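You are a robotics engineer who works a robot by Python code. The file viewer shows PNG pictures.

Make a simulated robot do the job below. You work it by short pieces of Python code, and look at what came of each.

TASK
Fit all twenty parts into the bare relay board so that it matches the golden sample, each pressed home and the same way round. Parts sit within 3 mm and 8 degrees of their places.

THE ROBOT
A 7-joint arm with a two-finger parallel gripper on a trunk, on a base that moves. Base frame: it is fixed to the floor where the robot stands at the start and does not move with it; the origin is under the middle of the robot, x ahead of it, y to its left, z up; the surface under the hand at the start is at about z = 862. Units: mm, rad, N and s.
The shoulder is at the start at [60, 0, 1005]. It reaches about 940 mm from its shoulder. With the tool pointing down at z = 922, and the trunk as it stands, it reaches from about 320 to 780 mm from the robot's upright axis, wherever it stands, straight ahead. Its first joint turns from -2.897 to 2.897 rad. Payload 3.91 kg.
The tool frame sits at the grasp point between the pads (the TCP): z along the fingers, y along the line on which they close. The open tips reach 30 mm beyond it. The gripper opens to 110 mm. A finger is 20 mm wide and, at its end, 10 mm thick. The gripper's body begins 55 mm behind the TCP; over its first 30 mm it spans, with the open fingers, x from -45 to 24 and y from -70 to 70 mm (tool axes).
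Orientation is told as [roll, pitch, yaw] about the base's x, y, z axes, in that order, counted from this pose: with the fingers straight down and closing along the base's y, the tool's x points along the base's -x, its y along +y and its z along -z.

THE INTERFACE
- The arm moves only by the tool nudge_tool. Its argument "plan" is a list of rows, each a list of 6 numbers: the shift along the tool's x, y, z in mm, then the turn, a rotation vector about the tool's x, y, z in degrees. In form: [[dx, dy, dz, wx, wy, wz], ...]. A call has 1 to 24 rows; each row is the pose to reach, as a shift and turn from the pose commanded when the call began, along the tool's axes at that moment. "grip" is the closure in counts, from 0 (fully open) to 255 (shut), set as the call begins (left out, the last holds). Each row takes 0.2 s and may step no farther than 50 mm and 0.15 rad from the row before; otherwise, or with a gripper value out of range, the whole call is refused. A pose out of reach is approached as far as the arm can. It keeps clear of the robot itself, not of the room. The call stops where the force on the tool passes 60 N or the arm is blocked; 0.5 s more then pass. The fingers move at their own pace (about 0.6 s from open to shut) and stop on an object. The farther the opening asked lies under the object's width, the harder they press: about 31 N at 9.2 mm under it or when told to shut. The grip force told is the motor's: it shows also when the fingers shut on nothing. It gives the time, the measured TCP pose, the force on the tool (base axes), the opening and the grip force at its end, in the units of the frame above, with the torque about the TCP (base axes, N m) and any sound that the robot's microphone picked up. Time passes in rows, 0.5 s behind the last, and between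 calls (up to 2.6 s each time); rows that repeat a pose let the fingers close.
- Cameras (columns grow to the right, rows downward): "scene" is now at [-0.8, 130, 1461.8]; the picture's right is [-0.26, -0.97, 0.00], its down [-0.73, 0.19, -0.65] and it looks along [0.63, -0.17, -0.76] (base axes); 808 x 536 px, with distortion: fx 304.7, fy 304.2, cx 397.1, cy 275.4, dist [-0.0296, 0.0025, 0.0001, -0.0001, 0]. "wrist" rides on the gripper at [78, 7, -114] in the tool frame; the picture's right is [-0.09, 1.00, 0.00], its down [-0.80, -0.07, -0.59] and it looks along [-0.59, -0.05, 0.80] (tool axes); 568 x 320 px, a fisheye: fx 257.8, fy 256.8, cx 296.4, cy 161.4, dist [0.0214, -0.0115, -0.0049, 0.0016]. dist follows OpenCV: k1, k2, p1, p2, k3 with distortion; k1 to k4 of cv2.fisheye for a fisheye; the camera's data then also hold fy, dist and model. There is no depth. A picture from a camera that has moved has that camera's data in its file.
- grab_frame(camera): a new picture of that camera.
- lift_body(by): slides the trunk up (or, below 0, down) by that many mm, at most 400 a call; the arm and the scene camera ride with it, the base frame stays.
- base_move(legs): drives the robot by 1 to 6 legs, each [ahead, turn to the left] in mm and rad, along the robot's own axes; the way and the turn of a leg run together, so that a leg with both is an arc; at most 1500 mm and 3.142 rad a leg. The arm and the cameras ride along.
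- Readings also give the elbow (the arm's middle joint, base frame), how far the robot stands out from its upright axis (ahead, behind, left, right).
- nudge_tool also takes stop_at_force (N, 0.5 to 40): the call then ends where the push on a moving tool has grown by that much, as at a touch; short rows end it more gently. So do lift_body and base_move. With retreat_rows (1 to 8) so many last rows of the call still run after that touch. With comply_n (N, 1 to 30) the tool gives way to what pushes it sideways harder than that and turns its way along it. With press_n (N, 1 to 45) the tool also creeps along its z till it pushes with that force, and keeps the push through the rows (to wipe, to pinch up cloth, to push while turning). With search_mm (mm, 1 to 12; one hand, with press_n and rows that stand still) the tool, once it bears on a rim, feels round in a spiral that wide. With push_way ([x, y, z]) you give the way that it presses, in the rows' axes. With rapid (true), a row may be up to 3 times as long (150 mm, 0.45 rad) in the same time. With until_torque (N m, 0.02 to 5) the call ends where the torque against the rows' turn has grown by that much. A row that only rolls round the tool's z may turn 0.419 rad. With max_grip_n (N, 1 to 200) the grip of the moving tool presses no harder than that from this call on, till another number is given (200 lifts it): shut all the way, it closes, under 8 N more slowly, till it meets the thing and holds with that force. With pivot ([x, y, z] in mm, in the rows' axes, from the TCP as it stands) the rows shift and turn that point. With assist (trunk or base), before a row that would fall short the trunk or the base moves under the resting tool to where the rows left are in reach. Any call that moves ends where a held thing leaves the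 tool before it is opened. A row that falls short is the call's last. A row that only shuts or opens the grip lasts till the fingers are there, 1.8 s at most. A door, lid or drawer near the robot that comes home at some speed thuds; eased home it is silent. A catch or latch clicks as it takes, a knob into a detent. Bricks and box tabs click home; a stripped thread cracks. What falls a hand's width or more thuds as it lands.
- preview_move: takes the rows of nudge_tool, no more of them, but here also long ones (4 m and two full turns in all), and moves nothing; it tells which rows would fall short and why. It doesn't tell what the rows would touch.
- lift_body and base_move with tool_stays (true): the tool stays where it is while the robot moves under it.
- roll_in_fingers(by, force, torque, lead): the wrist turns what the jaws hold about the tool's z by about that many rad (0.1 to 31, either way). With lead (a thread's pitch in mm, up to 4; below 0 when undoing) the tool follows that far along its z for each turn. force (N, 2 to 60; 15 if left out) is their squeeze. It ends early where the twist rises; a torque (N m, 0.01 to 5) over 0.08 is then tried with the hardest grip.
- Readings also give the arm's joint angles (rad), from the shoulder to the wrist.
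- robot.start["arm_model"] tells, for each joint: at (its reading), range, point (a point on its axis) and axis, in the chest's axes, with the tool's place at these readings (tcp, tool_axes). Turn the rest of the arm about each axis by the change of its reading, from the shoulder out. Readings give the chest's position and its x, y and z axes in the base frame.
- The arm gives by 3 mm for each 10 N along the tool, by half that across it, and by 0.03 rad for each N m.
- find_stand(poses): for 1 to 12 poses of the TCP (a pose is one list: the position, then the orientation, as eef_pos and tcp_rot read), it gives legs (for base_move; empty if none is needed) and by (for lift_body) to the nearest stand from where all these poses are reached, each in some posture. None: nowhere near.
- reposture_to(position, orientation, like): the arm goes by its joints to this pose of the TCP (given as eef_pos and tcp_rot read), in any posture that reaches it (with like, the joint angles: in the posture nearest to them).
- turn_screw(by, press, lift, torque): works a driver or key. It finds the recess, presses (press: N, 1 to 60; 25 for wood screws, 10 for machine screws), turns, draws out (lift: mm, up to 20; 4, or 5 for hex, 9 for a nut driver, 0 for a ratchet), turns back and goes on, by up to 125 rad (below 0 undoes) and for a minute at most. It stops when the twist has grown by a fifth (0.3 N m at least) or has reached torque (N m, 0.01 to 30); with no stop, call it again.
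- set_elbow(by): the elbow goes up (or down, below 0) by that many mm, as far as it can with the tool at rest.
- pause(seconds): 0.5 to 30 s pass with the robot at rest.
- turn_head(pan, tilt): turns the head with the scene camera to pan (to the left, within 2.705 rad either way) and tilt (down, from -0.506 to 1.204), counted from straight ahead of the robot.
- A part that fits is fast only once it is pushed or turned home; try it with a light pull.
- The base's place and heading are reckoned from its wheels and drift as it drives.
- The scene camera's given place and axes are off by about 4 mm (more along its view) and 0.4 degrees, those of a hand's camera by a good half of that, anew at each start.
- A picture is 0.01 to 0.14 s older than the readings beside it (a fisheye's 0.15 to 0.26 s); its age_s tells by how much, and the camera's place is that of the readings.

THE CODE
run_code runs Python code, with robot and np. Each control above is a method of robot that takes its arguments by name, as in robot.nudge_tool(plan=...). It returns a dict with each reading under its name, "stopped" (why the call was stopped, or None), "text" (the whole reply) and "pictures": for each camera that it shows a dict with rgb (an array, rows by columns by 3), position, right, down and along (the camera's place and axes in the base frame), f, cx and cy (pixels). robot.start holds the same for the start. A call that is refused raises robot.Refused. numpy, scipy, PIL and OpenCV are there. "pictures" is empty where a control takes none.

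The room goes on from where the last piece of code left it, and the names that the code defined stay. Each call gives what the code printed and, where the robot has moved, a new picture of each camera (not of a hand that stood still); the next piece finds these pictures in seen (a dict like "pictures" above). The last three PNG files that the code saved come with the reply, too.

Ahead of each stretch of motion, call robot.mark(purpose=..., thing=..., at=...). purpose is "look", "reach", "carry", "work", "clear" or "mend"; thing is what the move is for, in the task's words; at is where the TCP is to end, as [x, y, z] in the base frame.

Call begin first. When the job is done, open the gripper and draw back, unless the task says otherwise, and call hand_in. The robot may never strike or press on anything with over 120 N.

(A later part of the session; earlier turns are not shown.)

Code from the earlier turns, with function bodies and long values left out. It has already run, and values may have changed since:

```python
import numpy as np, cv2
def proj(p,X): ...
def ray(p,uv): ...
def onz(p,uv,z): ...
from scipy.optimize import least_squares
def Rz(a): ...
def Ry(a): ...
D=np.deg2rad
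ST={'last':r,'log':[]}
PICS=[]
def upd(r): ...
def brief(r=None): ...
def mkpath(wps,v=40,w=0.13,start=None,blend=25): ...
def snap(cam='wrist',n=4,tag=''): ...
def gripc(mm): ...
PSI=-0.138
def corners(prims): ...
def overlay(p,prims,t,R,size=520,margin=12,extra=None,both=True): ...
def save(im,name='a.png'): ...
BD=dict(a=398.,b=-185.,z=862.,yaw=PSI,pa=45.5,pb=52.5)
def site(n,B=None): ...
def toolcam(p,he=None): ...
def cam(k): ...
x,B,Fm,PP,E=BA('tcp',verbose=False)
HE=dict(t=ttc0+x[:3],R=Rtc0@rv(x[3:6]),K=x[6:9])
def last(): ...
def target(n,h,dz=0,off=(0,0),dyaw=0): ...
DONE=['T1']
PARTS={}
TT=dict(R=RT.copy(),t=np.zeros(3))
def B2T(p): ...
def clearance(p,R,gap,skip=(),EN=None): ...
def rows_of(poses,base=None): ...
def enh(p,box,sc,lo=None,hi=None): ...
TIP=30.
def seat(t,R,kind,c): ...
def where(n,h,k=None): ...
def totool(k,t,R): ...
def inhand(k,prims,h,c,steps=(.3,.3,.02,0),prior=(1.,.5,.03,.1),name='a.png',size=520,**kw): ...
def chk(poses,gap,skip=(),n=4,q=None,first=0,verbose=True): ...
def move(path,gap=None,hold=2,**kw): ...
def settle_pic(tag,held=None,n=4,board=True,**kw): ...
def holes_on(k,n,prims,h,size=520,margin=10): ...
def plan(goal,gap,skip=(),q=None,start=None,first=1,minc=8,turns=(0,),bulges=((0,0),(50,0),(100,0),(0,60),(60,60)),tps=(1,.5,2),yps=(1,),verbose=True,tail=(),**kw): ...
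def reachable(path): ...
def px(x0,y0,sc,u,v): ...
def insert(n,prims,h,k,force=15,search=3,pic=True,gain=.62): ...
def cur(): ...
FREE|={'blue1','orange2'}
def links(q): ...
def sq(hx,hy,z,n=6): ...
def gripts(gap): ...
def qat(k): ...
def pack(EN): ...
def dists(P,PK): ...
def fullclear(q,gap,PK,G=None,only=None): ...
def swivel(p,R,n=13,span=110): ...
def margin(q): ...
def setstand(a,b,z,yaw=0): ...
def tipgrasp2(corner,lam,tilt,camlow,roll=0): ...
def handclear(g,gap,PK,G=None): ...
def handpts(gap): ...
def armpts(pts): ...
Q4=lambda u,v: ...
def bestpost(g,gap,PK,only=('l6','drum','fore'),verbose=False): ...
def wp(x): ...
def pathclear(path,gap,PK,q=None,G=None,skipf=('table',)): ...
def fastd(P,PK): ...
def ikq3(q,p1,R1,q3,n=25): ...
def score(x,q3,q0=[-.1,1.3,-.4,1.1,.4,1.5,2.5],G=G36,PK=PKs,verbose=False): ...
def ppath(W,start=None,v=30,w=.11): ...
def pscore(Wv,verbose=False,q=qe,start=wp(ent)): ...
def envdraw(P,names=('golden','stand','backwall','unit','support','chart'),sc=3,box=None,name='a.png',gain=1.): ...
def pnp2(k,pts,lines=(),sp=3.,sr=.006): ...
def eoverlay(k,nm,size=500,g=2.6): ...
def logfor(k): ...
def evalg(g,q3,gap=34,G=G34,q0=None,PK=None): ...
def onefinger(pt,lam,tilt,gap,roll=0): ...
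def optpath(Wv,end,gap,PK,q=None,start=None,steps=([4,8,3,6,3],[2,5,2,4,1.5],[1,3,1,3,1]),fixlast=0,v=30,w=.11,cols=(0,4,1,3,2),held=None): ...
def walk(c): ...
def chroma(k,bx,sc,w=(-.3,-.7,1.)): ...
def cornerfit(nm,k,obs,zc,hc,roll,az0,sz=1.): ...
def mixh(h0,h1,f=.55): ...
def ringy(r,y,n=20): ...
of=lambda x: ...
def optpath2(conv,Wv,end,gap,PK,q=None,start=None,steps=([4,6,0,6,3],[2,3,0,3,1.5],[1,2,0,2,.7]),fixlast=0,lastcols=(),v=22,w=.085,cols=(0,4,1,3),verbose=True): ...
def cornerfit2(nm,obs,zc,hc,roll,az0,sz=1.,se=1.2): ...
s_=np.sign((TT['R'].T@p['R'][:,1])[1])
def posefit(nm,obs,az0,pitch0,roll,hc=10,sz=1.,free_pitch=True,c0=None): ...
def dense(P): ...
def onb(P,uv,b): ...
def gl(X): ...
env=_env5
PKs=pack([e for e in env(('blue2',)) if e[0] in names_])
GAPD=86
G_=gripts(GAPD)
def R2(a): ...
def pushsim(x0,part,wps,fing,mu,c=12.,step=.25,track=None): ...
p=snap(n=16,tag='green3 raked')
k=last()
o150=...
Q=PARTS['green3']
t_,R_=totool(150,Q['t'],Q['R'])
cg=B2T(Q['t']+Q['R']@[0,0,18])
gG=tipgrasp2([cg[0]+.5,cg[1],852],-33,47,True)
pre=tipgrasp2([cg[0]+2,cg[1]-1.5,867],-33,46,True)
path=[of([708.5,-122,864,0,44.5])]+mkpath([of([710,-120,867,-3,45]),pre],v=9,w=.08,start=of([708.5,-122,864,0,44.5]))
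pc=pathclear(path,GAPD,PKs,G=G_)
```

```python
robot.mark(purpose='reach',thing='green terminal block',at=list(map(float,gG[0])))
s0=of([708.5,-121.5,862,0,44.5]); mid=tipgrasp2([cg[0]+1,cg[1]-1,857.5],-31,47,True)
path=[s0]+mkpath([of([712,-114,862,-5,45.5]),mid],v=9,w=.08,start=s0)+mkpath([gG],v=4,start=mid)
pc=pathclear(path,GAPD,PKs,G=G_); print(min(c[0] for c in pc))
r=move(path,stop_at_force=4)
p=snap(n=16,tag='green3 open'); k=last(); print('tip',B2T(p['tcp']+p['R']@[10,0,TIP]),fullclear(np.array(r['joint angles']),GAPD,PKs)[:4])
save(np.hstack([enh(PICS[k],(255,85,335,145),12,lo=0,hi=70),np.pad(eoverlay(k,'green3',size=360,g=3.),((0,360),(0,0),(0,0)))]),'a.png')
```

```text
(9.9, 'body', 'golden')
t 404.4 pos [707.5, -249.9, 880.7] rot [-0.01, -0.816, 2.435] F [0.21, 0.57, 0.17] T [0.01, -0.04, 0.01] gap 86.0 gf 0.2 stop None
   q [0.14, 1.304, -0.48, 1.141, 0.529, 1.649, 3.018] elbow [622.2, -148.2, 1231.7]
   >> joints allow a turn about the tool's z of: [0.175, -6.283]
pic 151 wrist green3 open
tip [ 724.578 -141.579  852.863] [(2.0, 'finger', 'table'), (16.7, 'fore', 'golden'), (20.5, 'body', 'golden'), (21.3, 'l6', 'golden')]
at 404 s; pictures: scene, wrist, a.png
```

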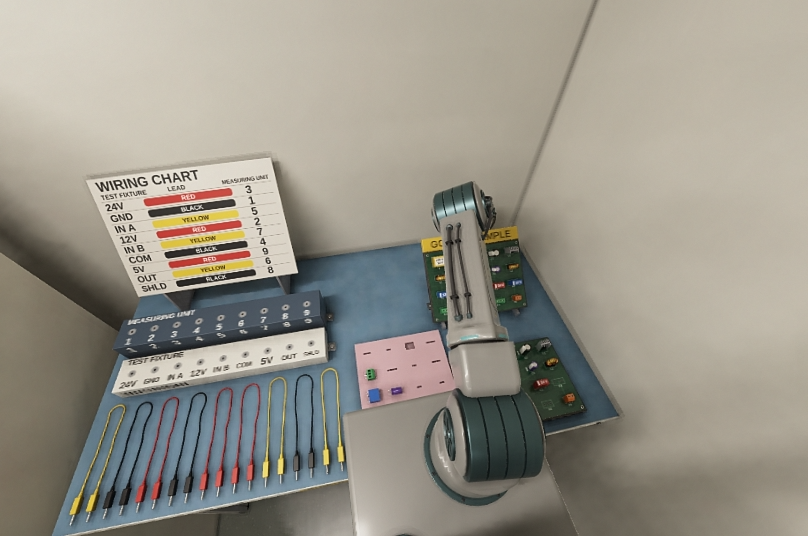

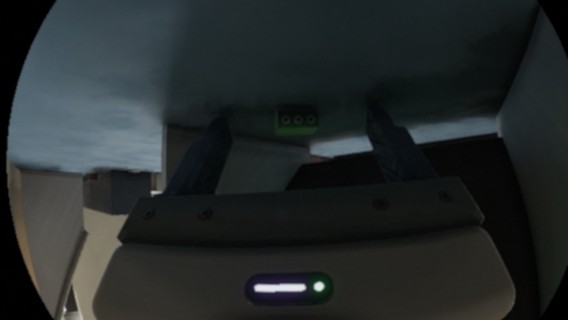

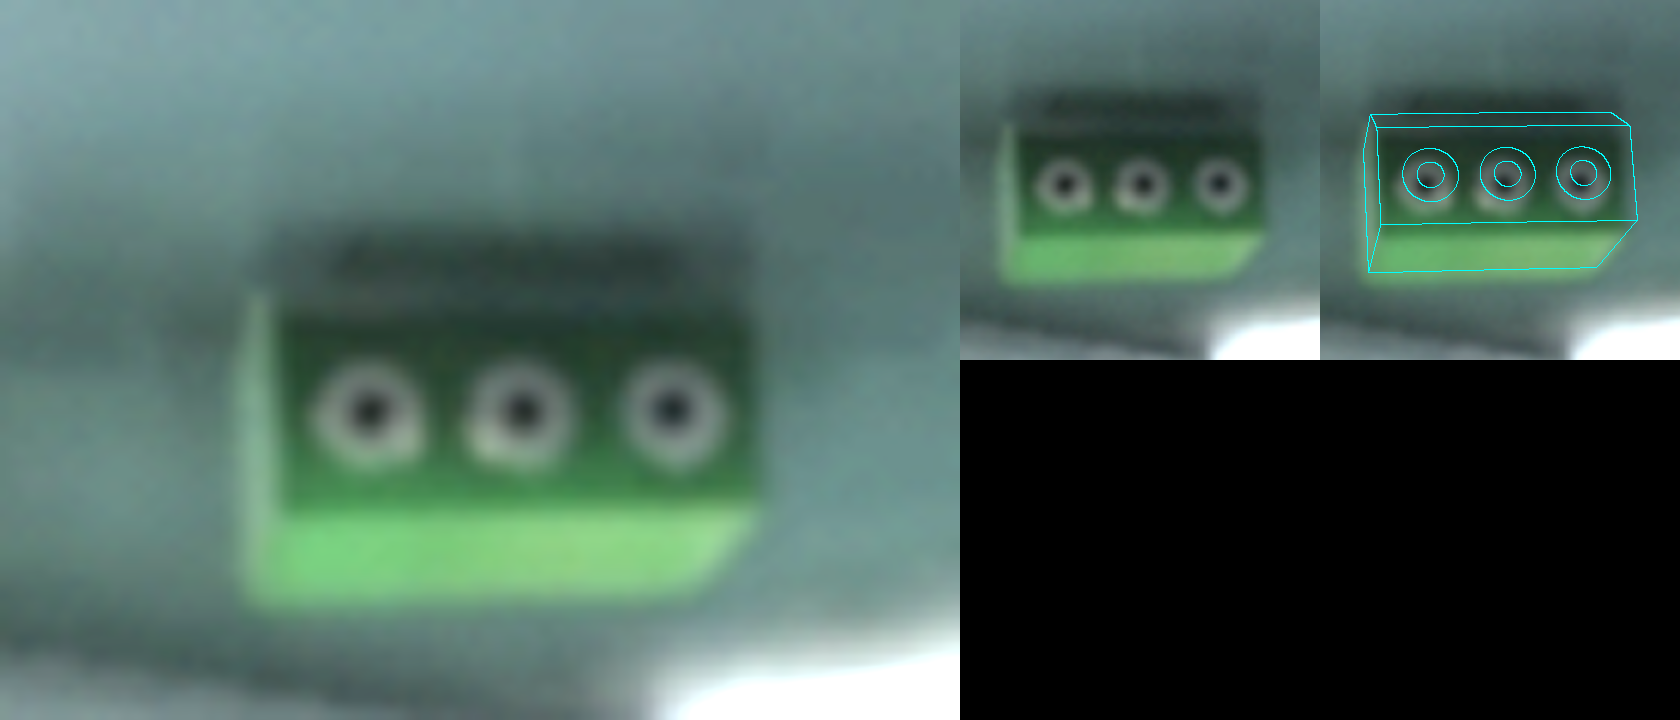

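```python
o151=[((1.5,-7.5,19.3),(371,412)),((1.5,0,19.3),(524,411)),((1.5,7.5,19.3),(674,410)),((6.9,-12.1,19.4),(285,514)),((6.9,-12.1,0.2),(245,612)),((6.9,12.1,19.4),(765,503)),((6.9,12.1,0.2),(695,598))]
V=posefit('green3',{151:[(X,px(255,85,12,*uv)) for X,uv in o151]},-44,0,np.pi,free_pitch=False,sz=2.); Q=PARTS['green3']
t_,R_=totool(151,Q['t'],Q['R']); print('corner in part frame',(R_.T@([10,0,TIP]-t_)).round(1),'upper',(R_.T@([-10,0,TIP]-t_)).round(1),'centre',(t_+R_@[0,0,12]).round(1))
P=toolcam(PICS[151]); d_=ray(P,np.array([px(255,85,12,371,412),px(255,85,12,674,410)])); print('distance by screw pitch',15*np.cos(D(11.5))/np.arccos(d_[0]@d_[1]),'model',np.linalg.norm(t_+R_@[1.5,0,19.3]-HE['t']))
```

```text
green3 c [ 719.5 -137.5  856.9] az -45.2 pitch -0.0 hand z error [-1.8] res [-0.1  0.  -0.4 -0.3 -0.6 -0.4 -0.6 -0.7  0.7  1.5 -0.9  1.1  1.5 -1.3  0.1 -0.9]
corner in part frame [-4.  -0.7 16.5] upper [10.5  2.3  3.1] centre [ 4.  -0.3 30.5]
distance by screw pitch 150.85625685484374 model 153.24147472170475
at 404 s; pictures: none, as the robot has not moved
```

```python
E[151]=np.r_[0,0,-1.8,0,0,0]
p0,R0c=cur(); back=Rz(PSI+D(-33))@[2.3,0,.3]
r=upd(robot.nudge_tool(plan=[list(map(float,np.r_[R0c.T@back,0,0,0]))]*2,grip=gripc(36)))
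r=upd(robot.nudge_tool(plan=[[0]*6]*2,grip=255)); ST['cmd']=None; brief(r)
p=snap(n=16,tag='green3 closed'); k=last(); E[k]=E[151].copy()
h=seat(*totool(k,Q['t'],Q['R']),'box',(0,0,12)); print(h)
P=dict(toolcam(PICS[k])); P['rgb']=np.clip(P['rgb']*3.,0,255).astype(np.uint8)
save(np.hstack([enh(PICS[k],(255,85,335,145),12,lo=0,hi=70),np.pad(overlay(P,Q['prims'],*h,size=360,margin=8),((0,360),(0,0),(0,0)))]),'a.png')
```

```text
t 405.9 pos [707.9, -251.2, 879.8] rot [-0.012, -0.816, 2.435] F [-0.1, -0.14, -0.09] T [0.01, 0.04, 0.04] gap 23.5 gf 30.8 stop None
   q [0.131, 1.307, -0.501, 1.134, 0.545, 1.663, 3.009] elbow [622.9, -148.0, 1227.0]
   >> joints allow a turn about the tool's z of: [0.175, -6.283]
pic 152 wrist green3 closed
(array([-6.997, -0.   , 38.264]), array([[-0.729,  0.   ,  0.685],
       [-0.   ,  1.   ,  0.   ],
       [-0.685, -0.   , -0.729]]))
at 406 s; pictures: scene, wrist, a.png
```

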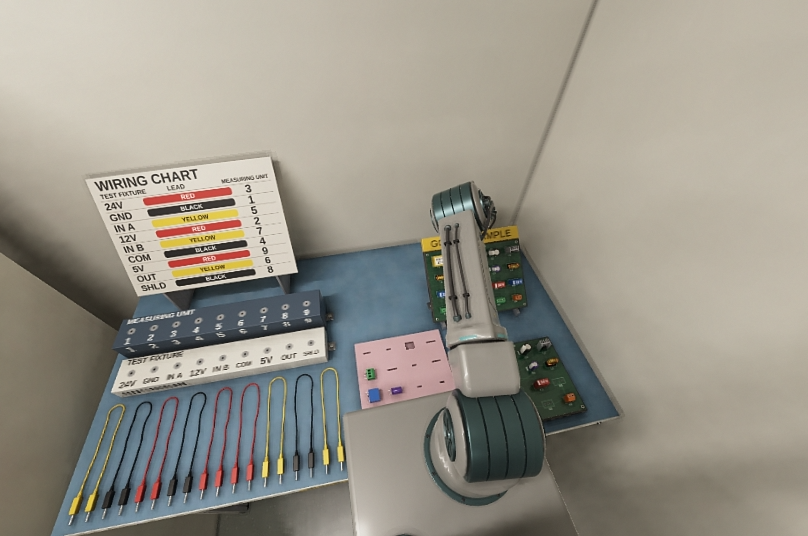

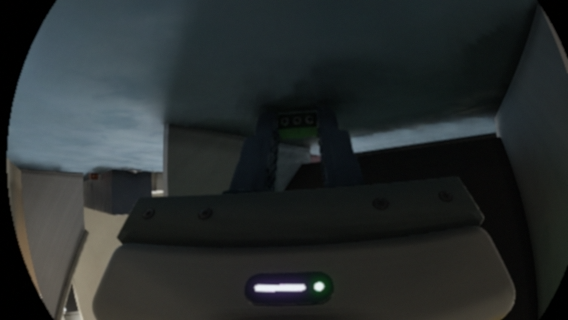

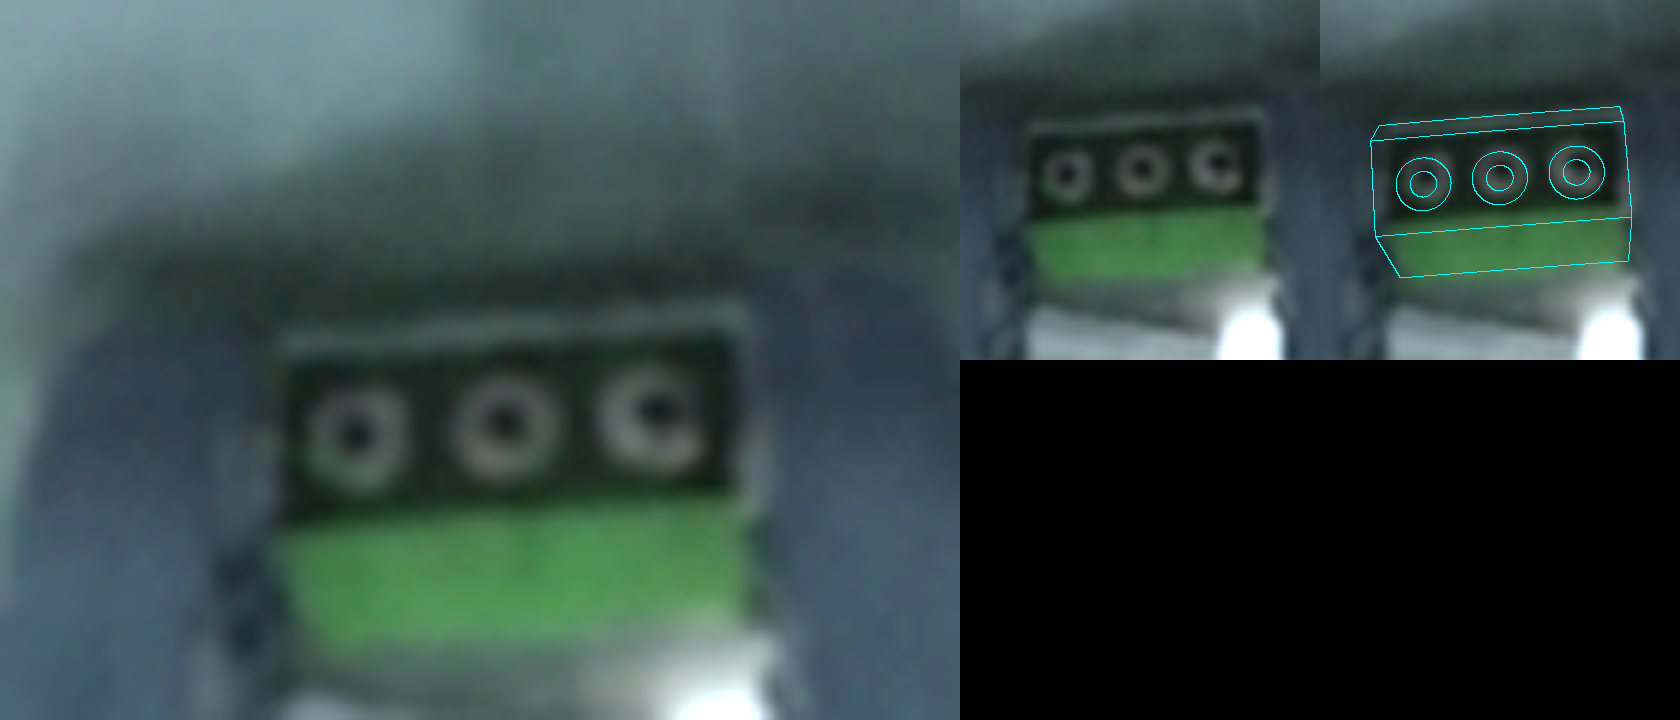

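```python
def handfit(k,obs,h0,c=(0,0,12),prior=(2,2,.25)):
    P=toolcam(PICS[k]); c=np.array(c,float); pc=h0[0]+h0[1]@c
    def pose(x): R=Ry(x[2])@h0[1]; return pc+[x[0],x[3],x[1]]-R@c,R
    def f(x):
        t,R=pose(x); return np.r_[np.concatenate([(proj(P,t+R@np.array(X,float))-np.array(uv))/.35 for X,uv in obs]),x[:3]/prior,x[3]/.3]
    o=least_squares(f,np.zeros(4)); print('dx %.1f dz %.1f pitch %.1f dy %.2f'%(o.x[0],o.x[1],np.rad2deg(o.x[2]),o.x[3]),(o.fun[:-4]*.35).round(1)); t,R=pose(o.x); t[1]=0; return t,R
o152=[((1.5,-7.5,19.3),(358,433)),((1.5,0,19.3),(508,423)),((1.5,7.5,19.3),(657,411)),((6.9,-11.8,19.4),(280,530)),((6.9,11.8,19.4),(742,493)),((6.9,-11.8,0.2),(322,662)),((6.9,11.8,0.2),(745,625)),((-3.9,-11.8,19.4),(280,358)),((-3.9,11.8,19.4),(738,320))]
h0g=h; h=handfit(152,[(X,px(255,85,12,*uv)) for X,uv in o152],h0g); print(h[0],'lean at insertion %.1f'%np.rad2deg(np.arccos(-h[1][2,2])))
save(overlay(P,Q['prims'],*h,size=450,margin=8),'a.png')
FREE.discard('green3'); prims=Q['prims']
for n in('X1','X3','X4'): print(n,B2T(site(n)).round(1),[c for c in clearance(*target(n,h,0),24) if c[2]!='table'][:4])
```

```text
dx -2.7 dz 4.2 pitch -7.9 dy 0.23 [ 0.3  0.1 -0.1 -0.1 -0.2  0.   0.1  0.6  0.4  0.7  0.5 -0.   0.   0.5 -0.4 -1.  -0.7 -0.8]
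[-10.838   0.     41.23 ] lean at insertion 51.1
X1 [335.8 -81.2 866.6] [(-3.9, 'finger', 'platform'), (2.3, 'body', 'L1'), (6.0, 'finger', 'K1'), (7.7, 'finger', 'board')]
X3 [ 335.2 -185.2  866.6] [(7.7, 'finger', 'board'), (8.9, 'body', 'platform'), (10.2, 'finger', 'K2'), (10.2, 'finger', 'K3')]
X4 [ 335.  -237.2  866.6] [(6.0, 'finger', 'K3'), (7.7, 'finger', 'board'), (9.9, 'body', 'C4'), (18.6, 'body', 'L2')]
at 406 s; pictures: a.png
```

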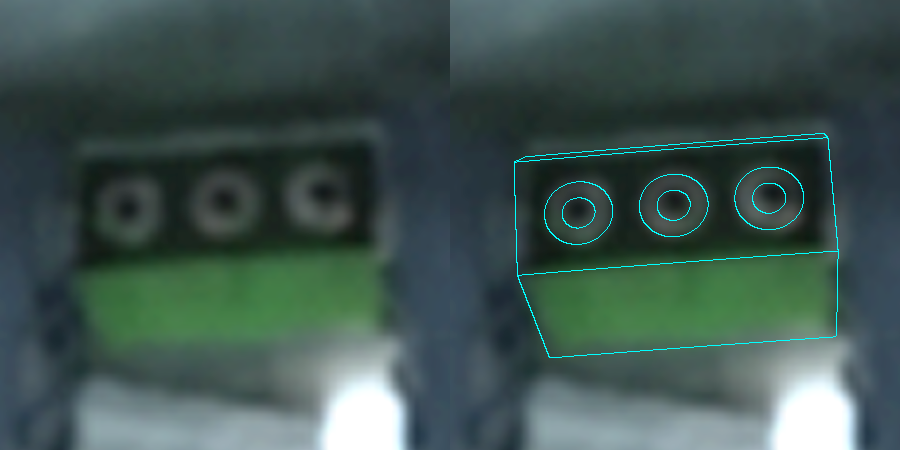

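```python
PKo=PKs
Wo=[[726,-144,861,-28,46],[733,-150,863,-4,40],[746,-170,865,18,36],[764,-184,866,38,37.5],[804,-178,867,60,36],[836,-146,870,78,31],[842,-60,873,80,28],[812,30,905,86,18]]
p1=mkpath([wp(x) for x in Wo],v=30,w=.11)
pc=pathclear(p1,24,PKo); print(sorted(c[0] for c in pc if c[0][2]!='table')[:3]); qx=pc[-1][2]
tg=target('X4',h,14)
p2=plan(tg,24,q=qx,start=p1[-1],up=tuple(TT['R']@[-40,40,25]),down=tuple(TT['R']@[14,0,32]),ztip=965,tail=[target('X4',h,0)],bulges=((0,60),(0,120),(40,90),(60,60)),turns=(0,),yps=(1,.6,1.6))
PKa=pack(env()); pc2=pathclear(p2,24,PKa,q=qx)
for (p,R),c in zip(p2,pc2): print(B2T(p+R@[0,0,TIP]).round(),'tilt %.0f'%np.rad2deg(np.arccos(-R[2,2])),c[0],'%.2f'%c[1],c[2].round(2))
print(reachable(p1+p2+[target('X4',h,0)]))
```

```text
[(9.9, 'drum', 'backwall'), (10.2, 'drum', 'backwall'), (11.4, 'drum', 'backwall')]
plan: turn 0 bulge (60, 60) tp 1 yp 1 score 4.0
clear 18 rows [(16.9, 'finger', 'K3', 17), (17.0, 'finger', 'gK1', 7), (21.6, 'finger', 'X5', 17), (21.7, 'finger', 'board', 17)] arm [(94.6, 'arm', 'gK3', 17)] 
   q end [ 0.743  0.822 -0.038  2.294 -0.728  0.892 -0.049] min margin 0.27 (j4) elbow [ 461. -265. 1392.] max dq 0.22
[794.  37. 919.] tilt 17 (50.7, 'body', 'golden') 0.87 [-0.39  0.82 -0.29  1.7  -0.13  0.72  1.91]
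[769.  59. 935.] tilt 16 (68.7, 'body', 'golden') 0.77 [-0.43  0.74 -0.27  1.8  -0.13  0.7   1.91]
[754.  54. 946.] tilt 11 (56.7, 'body', 'golden') 0.68 [-0.34  0.65 -0.2   1.89 -0.12  0.63  1.75]
[737.  45. 957.] tilt 6 (46.4, 'body', 'golden') 0.60 [-0.22  0.58 -0.11  1.97 -0.09  0.59  1.57]
[717.  34. 964.] tilt 1 (39.6, 'body', 'golden') 0.53 [-0.07  0.53 -0.    2.03 -0.04  0.58  1.36]
[695.  21. 965.] tilt 3 (33.3, 'finger', 'golden') 0.48 [0.08 0.5  0.1  2.08 0.01 0.58 1.14]
[670.   5. 965.] tilt 8 (24.8, 'finger', 'golden') 0.44 [0.23 0.49 0.18 2.13 0.05 0.61 0.92]
[643. -13. 965.] tilt 13 (17.0, 'finger', 'gK1') 0.41 [0.36 0.49 0.24 2.16 0.07 0.67 0.72]
[614. -34. 965.] tilt 18 (19.5, 'finger', 'gK1') 0.39 [0.46 0.49 0.27 2.18 0.06 0.74 0.54]
[582. -57. 965.] tilt 22 (29.9, 'finger', 'gK1') 0.37 [0.54 0.5  0.27 2.19 0.03 0.82 0.39]
[547. -83. 965.] tilt 27 (55.7, 'finger', 'gX1') 0.36 [ 0.61  0.52  0.26  2.21 -0.04  0.9   0.25]
[ 511. -110.  964.] tilt 32 (66.9, 'finger', 'C1') 0.35 [ 0.66  0.53  0.24  2.22 -0.12  0.96  0.14]
[ 475. -138.  963.] tilt 36 (59.2, 'finger', 'C1') 0.33 [ 0.7   0.55  0.2   2.24 -0.22  1.01  0.04]
[ 440. -165.  954.] tilt 40 (49.5, 'finger', 'C1') 0.31 [ 0.73  0.59  0.15  2.25 -0.33  1.01 -0.02]
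[ 405. -193.  944.] tilt 44 (47.7, 'finger', 'platform') 0.30 [ 0.75  0.64  0.1   2.27 -0.45  1.   -0.07]
[ 371. -221.  934.] tilt 48 (35.5, 'finger', 'K3') 0.28 [ 0.76  0.69  0.04  2.28 -0.58  0.98 -0.1 ]
[ 344. -237.  912.] tilt 50 (24.7, 'finger', 'K3') 0.27 [ 0.76  0.77 -0.02  2.29 -0.7   0.93 -0.08]
[ 337. -237.  896.] tilt 51 (16.9, 'finger', 'K3') 0.27 [ 0.75  0.82 -0.04  2.29 -0.73  0.89 -0.05]
True
at 406 s; pictures: scene, wrist
```

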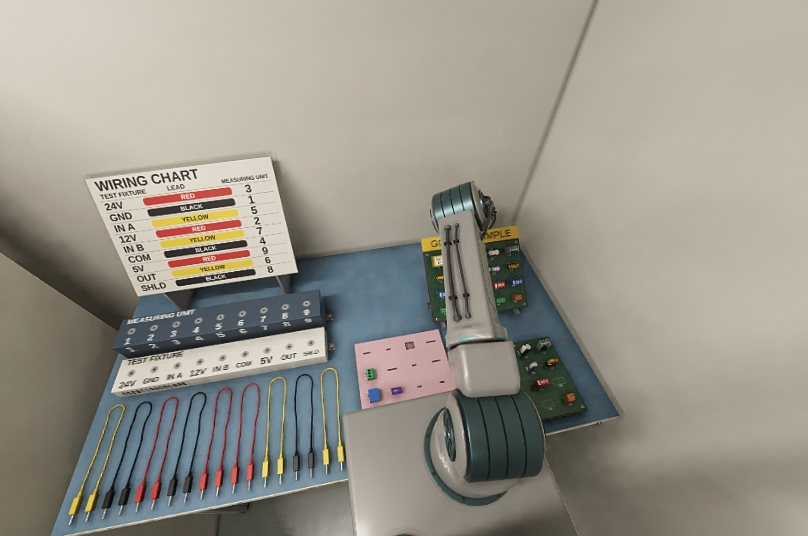

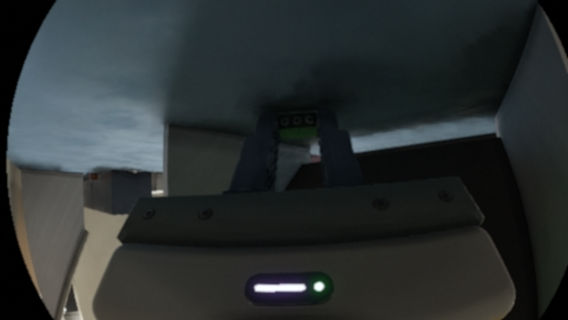

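```python
p2=plan(tg,24,q=qx,start=p1[-1],up=tuple(TT['R']@[-40,40,25]),down=tuple(TT['R']@[14,0,32]),ztip=965,tail=[target('X4',h,0)],bulges=((0,110),),turns=(0,),yps=(1,.6,1.6))
Gh=gripts(24); Gh['held']=corners(prims)@h[1].T+h[0]
pc2=pathclear(p2,24,PKa,q=qx,G=Gh); print(sorted(c[0] for c in pc2)[:5],min(c[1] for c in pc2))
if min(c[0][0] for c in pc2[:-1])>14 and chk.mar>.1 and reachable(p1+p2):
    robot.mark(purpose='carry',thing='green terminal block X4',at=list(map(float,target('X4',h,0)[0])))
    r=move(p1+p2)
    k=settle_pic('X4 over holes',(prims,h),n=10,sp=2.)
    h1=inhand(k,prims,h,(0,0,12),steps=(.3,.3,.02,0),prior=(2,2,.1,.1),name='b.png',size=400)
    where('X4',h,k); where('X4',h1,k); save(enh(PICS[k],(255,85,335,155),12,lo=0,hi=200),'a.png')
```

```text
plan: turn 0 bulge (0, 110) tp 1 yp 1 score 4.2
clear 18 rows [(16.9, 'finger', 'K3', 17), (21.6, 'finger', 'X5', 17), (21.7, 'finger', 'board', 17), (23.9, 'body', 'C4', 17)] arm [(94.6, 'arm', 'gK3', 17)] 
   q end [ 0.728  0.822 -0.055  2.294 -0.716  0.884 -0.061] min margin 0.15 (j4) elbow [ 464. -262. 1392.] max dq 0.23
[(6.7, 'held', 'board'), (22.2, 'held', 'K3'), (22.4, 'held', 'board'), (25.8, 'held', 'platform'), (26.8, 'finger', 'platform')] 0.15332824060226846
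t 415.5 pos [321.8, -286.6, 917.4] rot [0.005, 0.898, -0.142] F [0.21, -0.51, -0.66] T [0.02, -0.04, 0.0] gap 23.5 gf 31.7 stop None
   q [0.719, 0.827, -0.068, 2.283, -0.703, 0.89, -0.08] elbow [461.8, -260.4, 1392.1]
   >> joints allow a turn about the tool's z of: [4.887, -3.316]
pic 153 wrist X4 over holes
pnp 153 3 [-0.784  1.082  0.491] [ 0.481 -0.1   -0.247] rms 0.17 | slots 1 X2(0.1,0.1) X3(-0.1,-0.1)
in hand: dx -0.47 dz 2.17 pitch 2.5 spin 0.0 sd [0.164 0.298] [0.512 0.   ] cost 18 t [-10.98    0.     43.792]
X4 base at [-1.07  -1.716 17.156] pin tips [-1.12  -1.689  9.556] rot deg [ 0.207  0.374 -0.024]
X4 base at [-2.986 -1.709 15.449] pin tips [-3.362 -1.682  7.858] rot deg [ 0.207  2.835 -0.019]
at 416 s; pictures: scene, wrist, b.png, a.png
```

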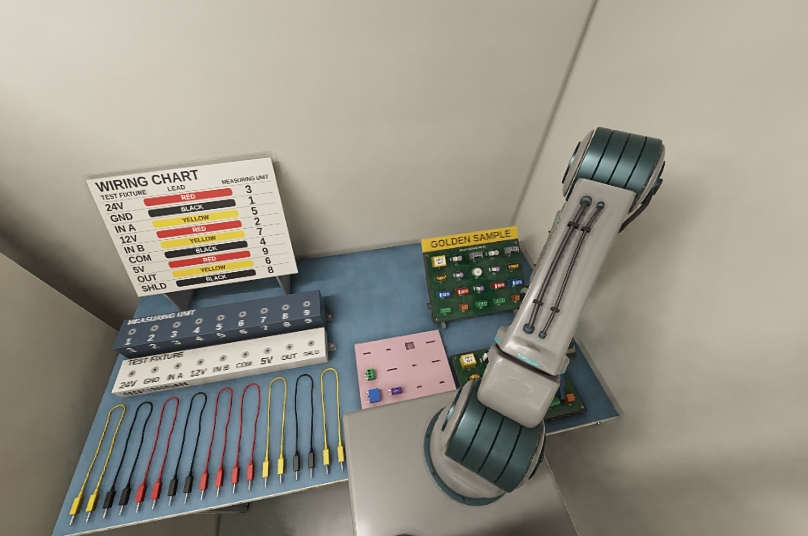

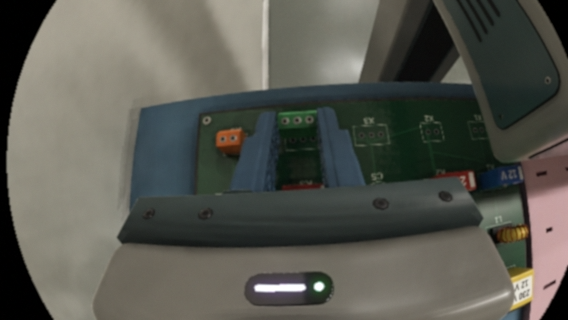

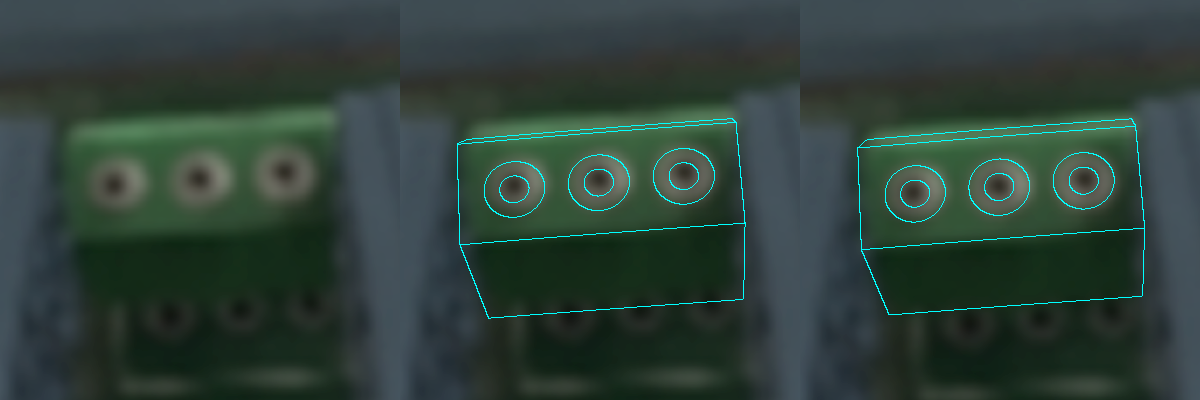

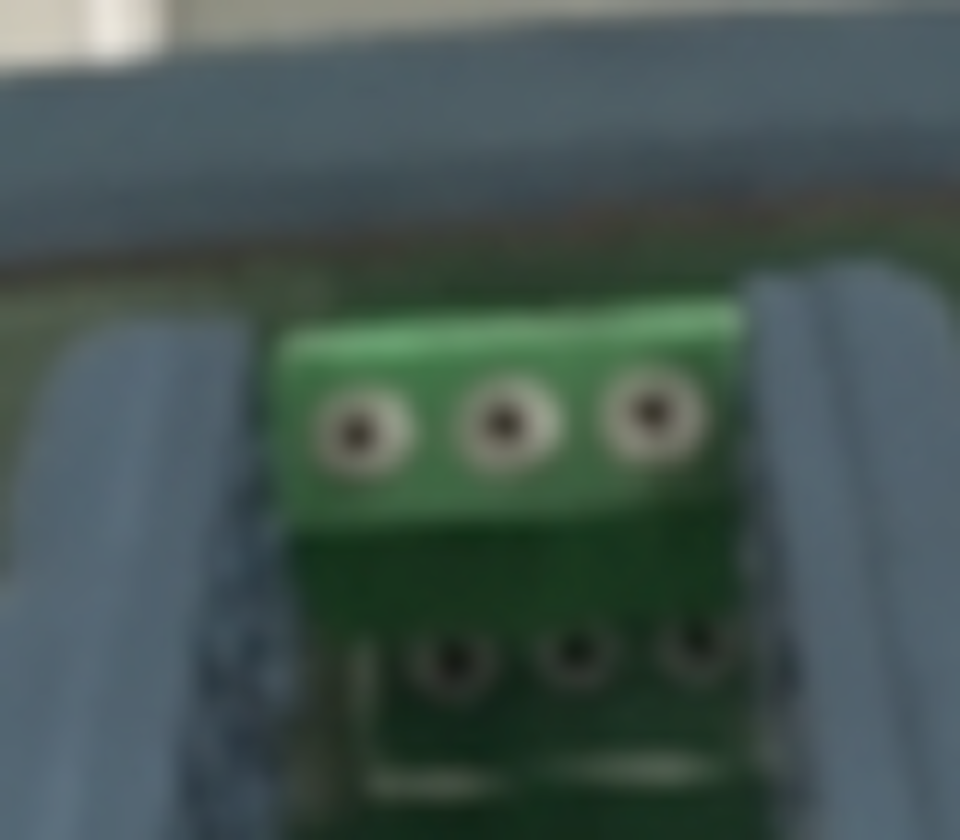

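```python
o153=[((1.5,-7.5,19.3),(357,434)),((1.5,0,19.3),(505,424)),((1.5,7.5,19.3),(653,412)),((6.9,-11.8,19.5),(290,535)),((6.9,11.8,19.5),(745,500)),((6.9,-11.8,0.1),(325,645)),((6.9,11.8,0.1),(745,612)),((-6.9,-11.8,13),(290,332)),((-6.9,11.8,13),(742,297))]
h2=handfit(153,[(X,px(255,85,12,*uv)) for X,uv in o153],h0g,prior=(3,3,.25)); print(h2[0],'lean at insertion %.1f'%np.rad2deg(np.arccos(-h2[1][2,2])),'screw distance',np.linalg.norm(h2[0]+h2[1]@[1.5,0,19.3]-HE['t']))
print('corner in part frame',(h2[1].T@([10,0,TIP]-h2[0])).round(1),(h2[1].T@([-10,0,TIP]-h2[0])).round(1))
where('X4',h2,153); save(holes_on(153,'X4',prims,h2,size=600),'a.png')
P=toolcam(PICS[153]); d_=ray(P,np.array([px(255,85,12,357,434),px(255,85,12,653,412)])); print('by screw pitch',15/np.arccos(d_[0]@d_[1]))
Pw=cam(153)
for uv,y in(((455,663),-7.5),((577,653),0),((700,643),7.5)): print((Rz(BD['yaw']).T@(onz(Pw,np.array(px(255,85,12,*uv)),BD['z'])-site('X4'))).round(2),y)
```

```text
dx -1.7 dz 3.4 pitch -4.2 dy 0.36 [ 0.4 -0.1  0.3 -0.3  0.3 -0.2 -0.7  0.3  0.4  0.2  0.2 -0.1  0.1  0.1 -0.2  0.1 -1.2  0.1]
[-9.305  0.    41.027] lean at insertion 47.4 screw distance 157.3131195393718
corner in part frame [-5.   0.  21.7] [8.6 0.  7. ]
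X4 base at [-1.867 -1.72  18.481] pin tips [-2.409 -1.693 10.901] rot deg [ 0.207  4.089 -0.017]
by screw pitch 157.1127023187733
[ 0.18 -7.2   0.  ] -7.5
[0.11 0.42 0.  ] 0
[0.02 8.08 0.  ] 7.5
at 416 s; pictures: a.png
```

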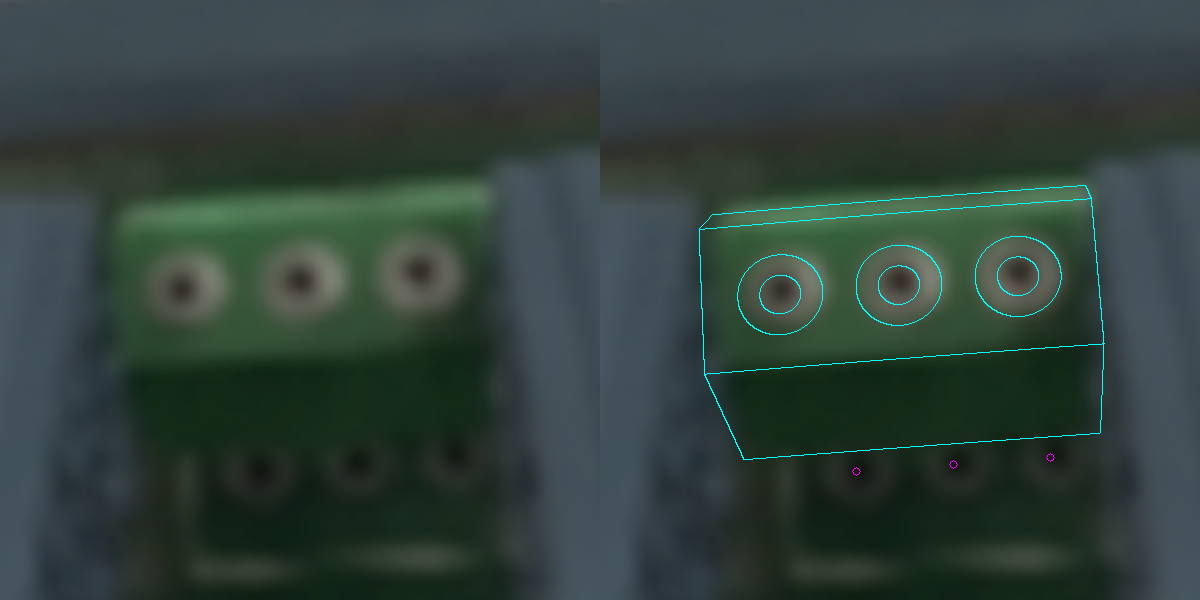

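```python
ok,hh,kk=insert('X4',prims,h2,153); print(ok)
```

```text
X4 base at [-1.867 -1.72  18.481] pin tips [-2.409 -1.693 10.901] rot deg [ 0.207  4.089 -0.017]
  lowered: [-0.2, 0.2, 0.2] stopped in row 9: 
pic 154 wrist X4 touch
X4 base at [-0.093  1.903 10.585] pin tips [-0.101  1.883  2.985] rot deg [-0.15   0.061  0.009]
  touch height moves the part along the view by 3.5
X4 base at [-1.158  1.768  7.3  ] pin tips [-1.166  1.748 -0.3  ] rot deg [-0.15   0.061  0.009]
  shifted
  press 5.6 s F [0.14, -0.96, 7.26] gap 23.5 ['the tool went since the first touch: [2.3, -0.3, -7.0]', 'heard: snap'] stopped in row 5: it sank and bears again, or is held from two sides; the commanded pose is now the measured one
pic 155 wrist X4 pressed
X4 base at [ 1.203 -0.025  0.126] pin tips [ 0.955  0.018 -7.469] rot deg [ 0.321  1.865 -0.085]
True
at 424 s; pictures: scene, wrist, a.png
```

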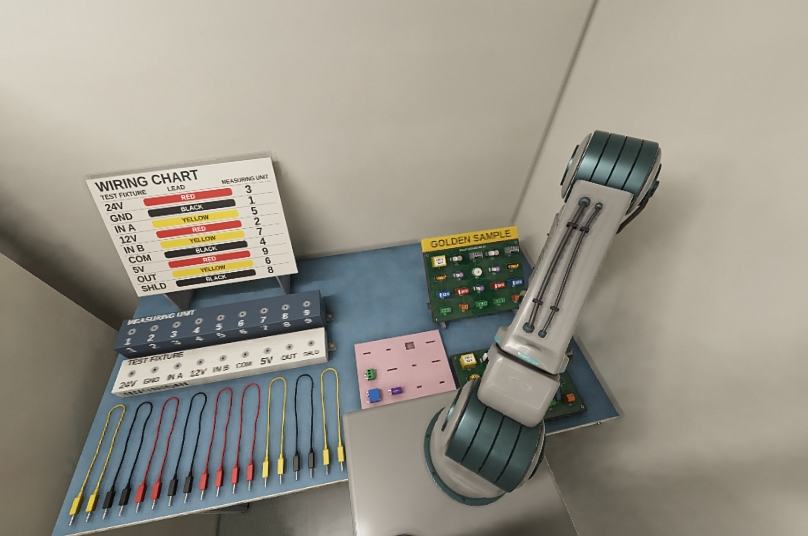

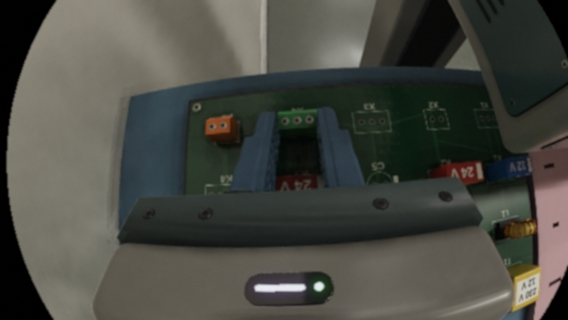

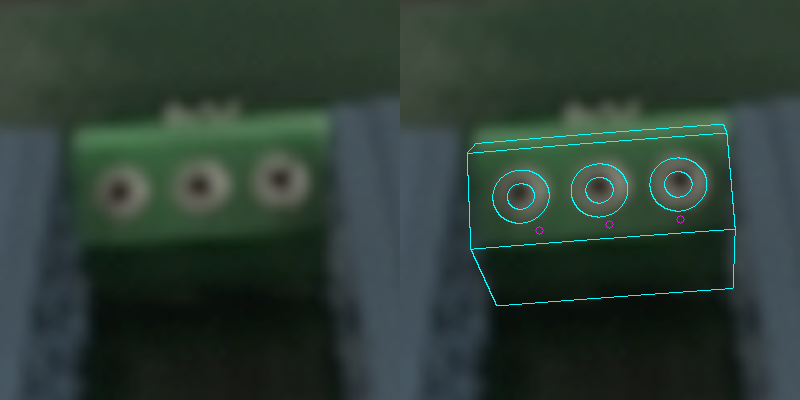

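```python
DONE.append('X4'); Q=PARTS['orange2']; c=Q['t']+Q['R']@[0,0,10]; vis=[]
for k,p in enumerate(PICS):
    if p.get('cam')!='wrist': continue
    P=cam(k); d=c-P['position']
    if d@P['along']<=0: continue
    uv=proj(P,c)
    if 5<uv[0]<563 and 3<uv[1]<316:
        u,v=int(round(uv[0])),int(round(uv[1])); w=p['rgb'][max(v-4,0):v+5,u-4:u+5].reshape(-1,3).astype(int); o=(w[:,0]-w[:,2]).max()
        if o>25: vis.append((k,uv.round(),o,B2T(P['position']).round()))
for v in vis: print(v)
for pr in Q['prims']: print(pr[:4])
```

```text
(76, array([75., 47.]), np.int64(60), array([ 742.,  198., 1028.]))
(77, array([54., 60.]), np.int64(61), array([ 743.,  195., 1001.]))
(78, array([54., 60.]), np.int64(59), array([ 743.,  195., 1000.]))
('poly', array([0. , 0. , 9.8]), array([6.9, 8.8, 9.8]), 1)
('cyl', array([ 0.  , -3.75, -3.65]), (0.95, 3.65, 2), -9)
('cyl', array([ 0.  ,  3.75, -3.65]), (0.95, 3.65, 2), -9)
at 424 s; pictures: none, as the robot has not moved
```

```python
envdraw(cam(76),sc=7,box=(0,0,220,140),name='a.png',gain=1.3); envdraw(cam(77),sc=7,box=(0,0,220,140),name='b.png',gain=1.3)
save(np.vstack([eoverlay(k,'orange2',g=2.2) for k in(76,77)]),'c.png')
for e in env():
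    if e[0] in('unit','support','chart','tabs','fixture'): print(e[0],(np.array(e[1])-e[2]).round(1),(np.array(e[1])+e[2]).round(1))
```

```text
fixture [556. 267. 850.] [640. 790. 893.]
tabs [585. 250. 850.] [700. 270. 857.]
chart [834.9 306.  955.2] [ 840.9  716.  1249.2]
support [776. 377. 850.] [932. 384. 990.]
support [850. 377. 850.] [ 932.  384. 1130.]
unit [642. 270. 850.] [731.2 790.  936. ]
at 424 s; pictures: a.png, b.png, c.png
```

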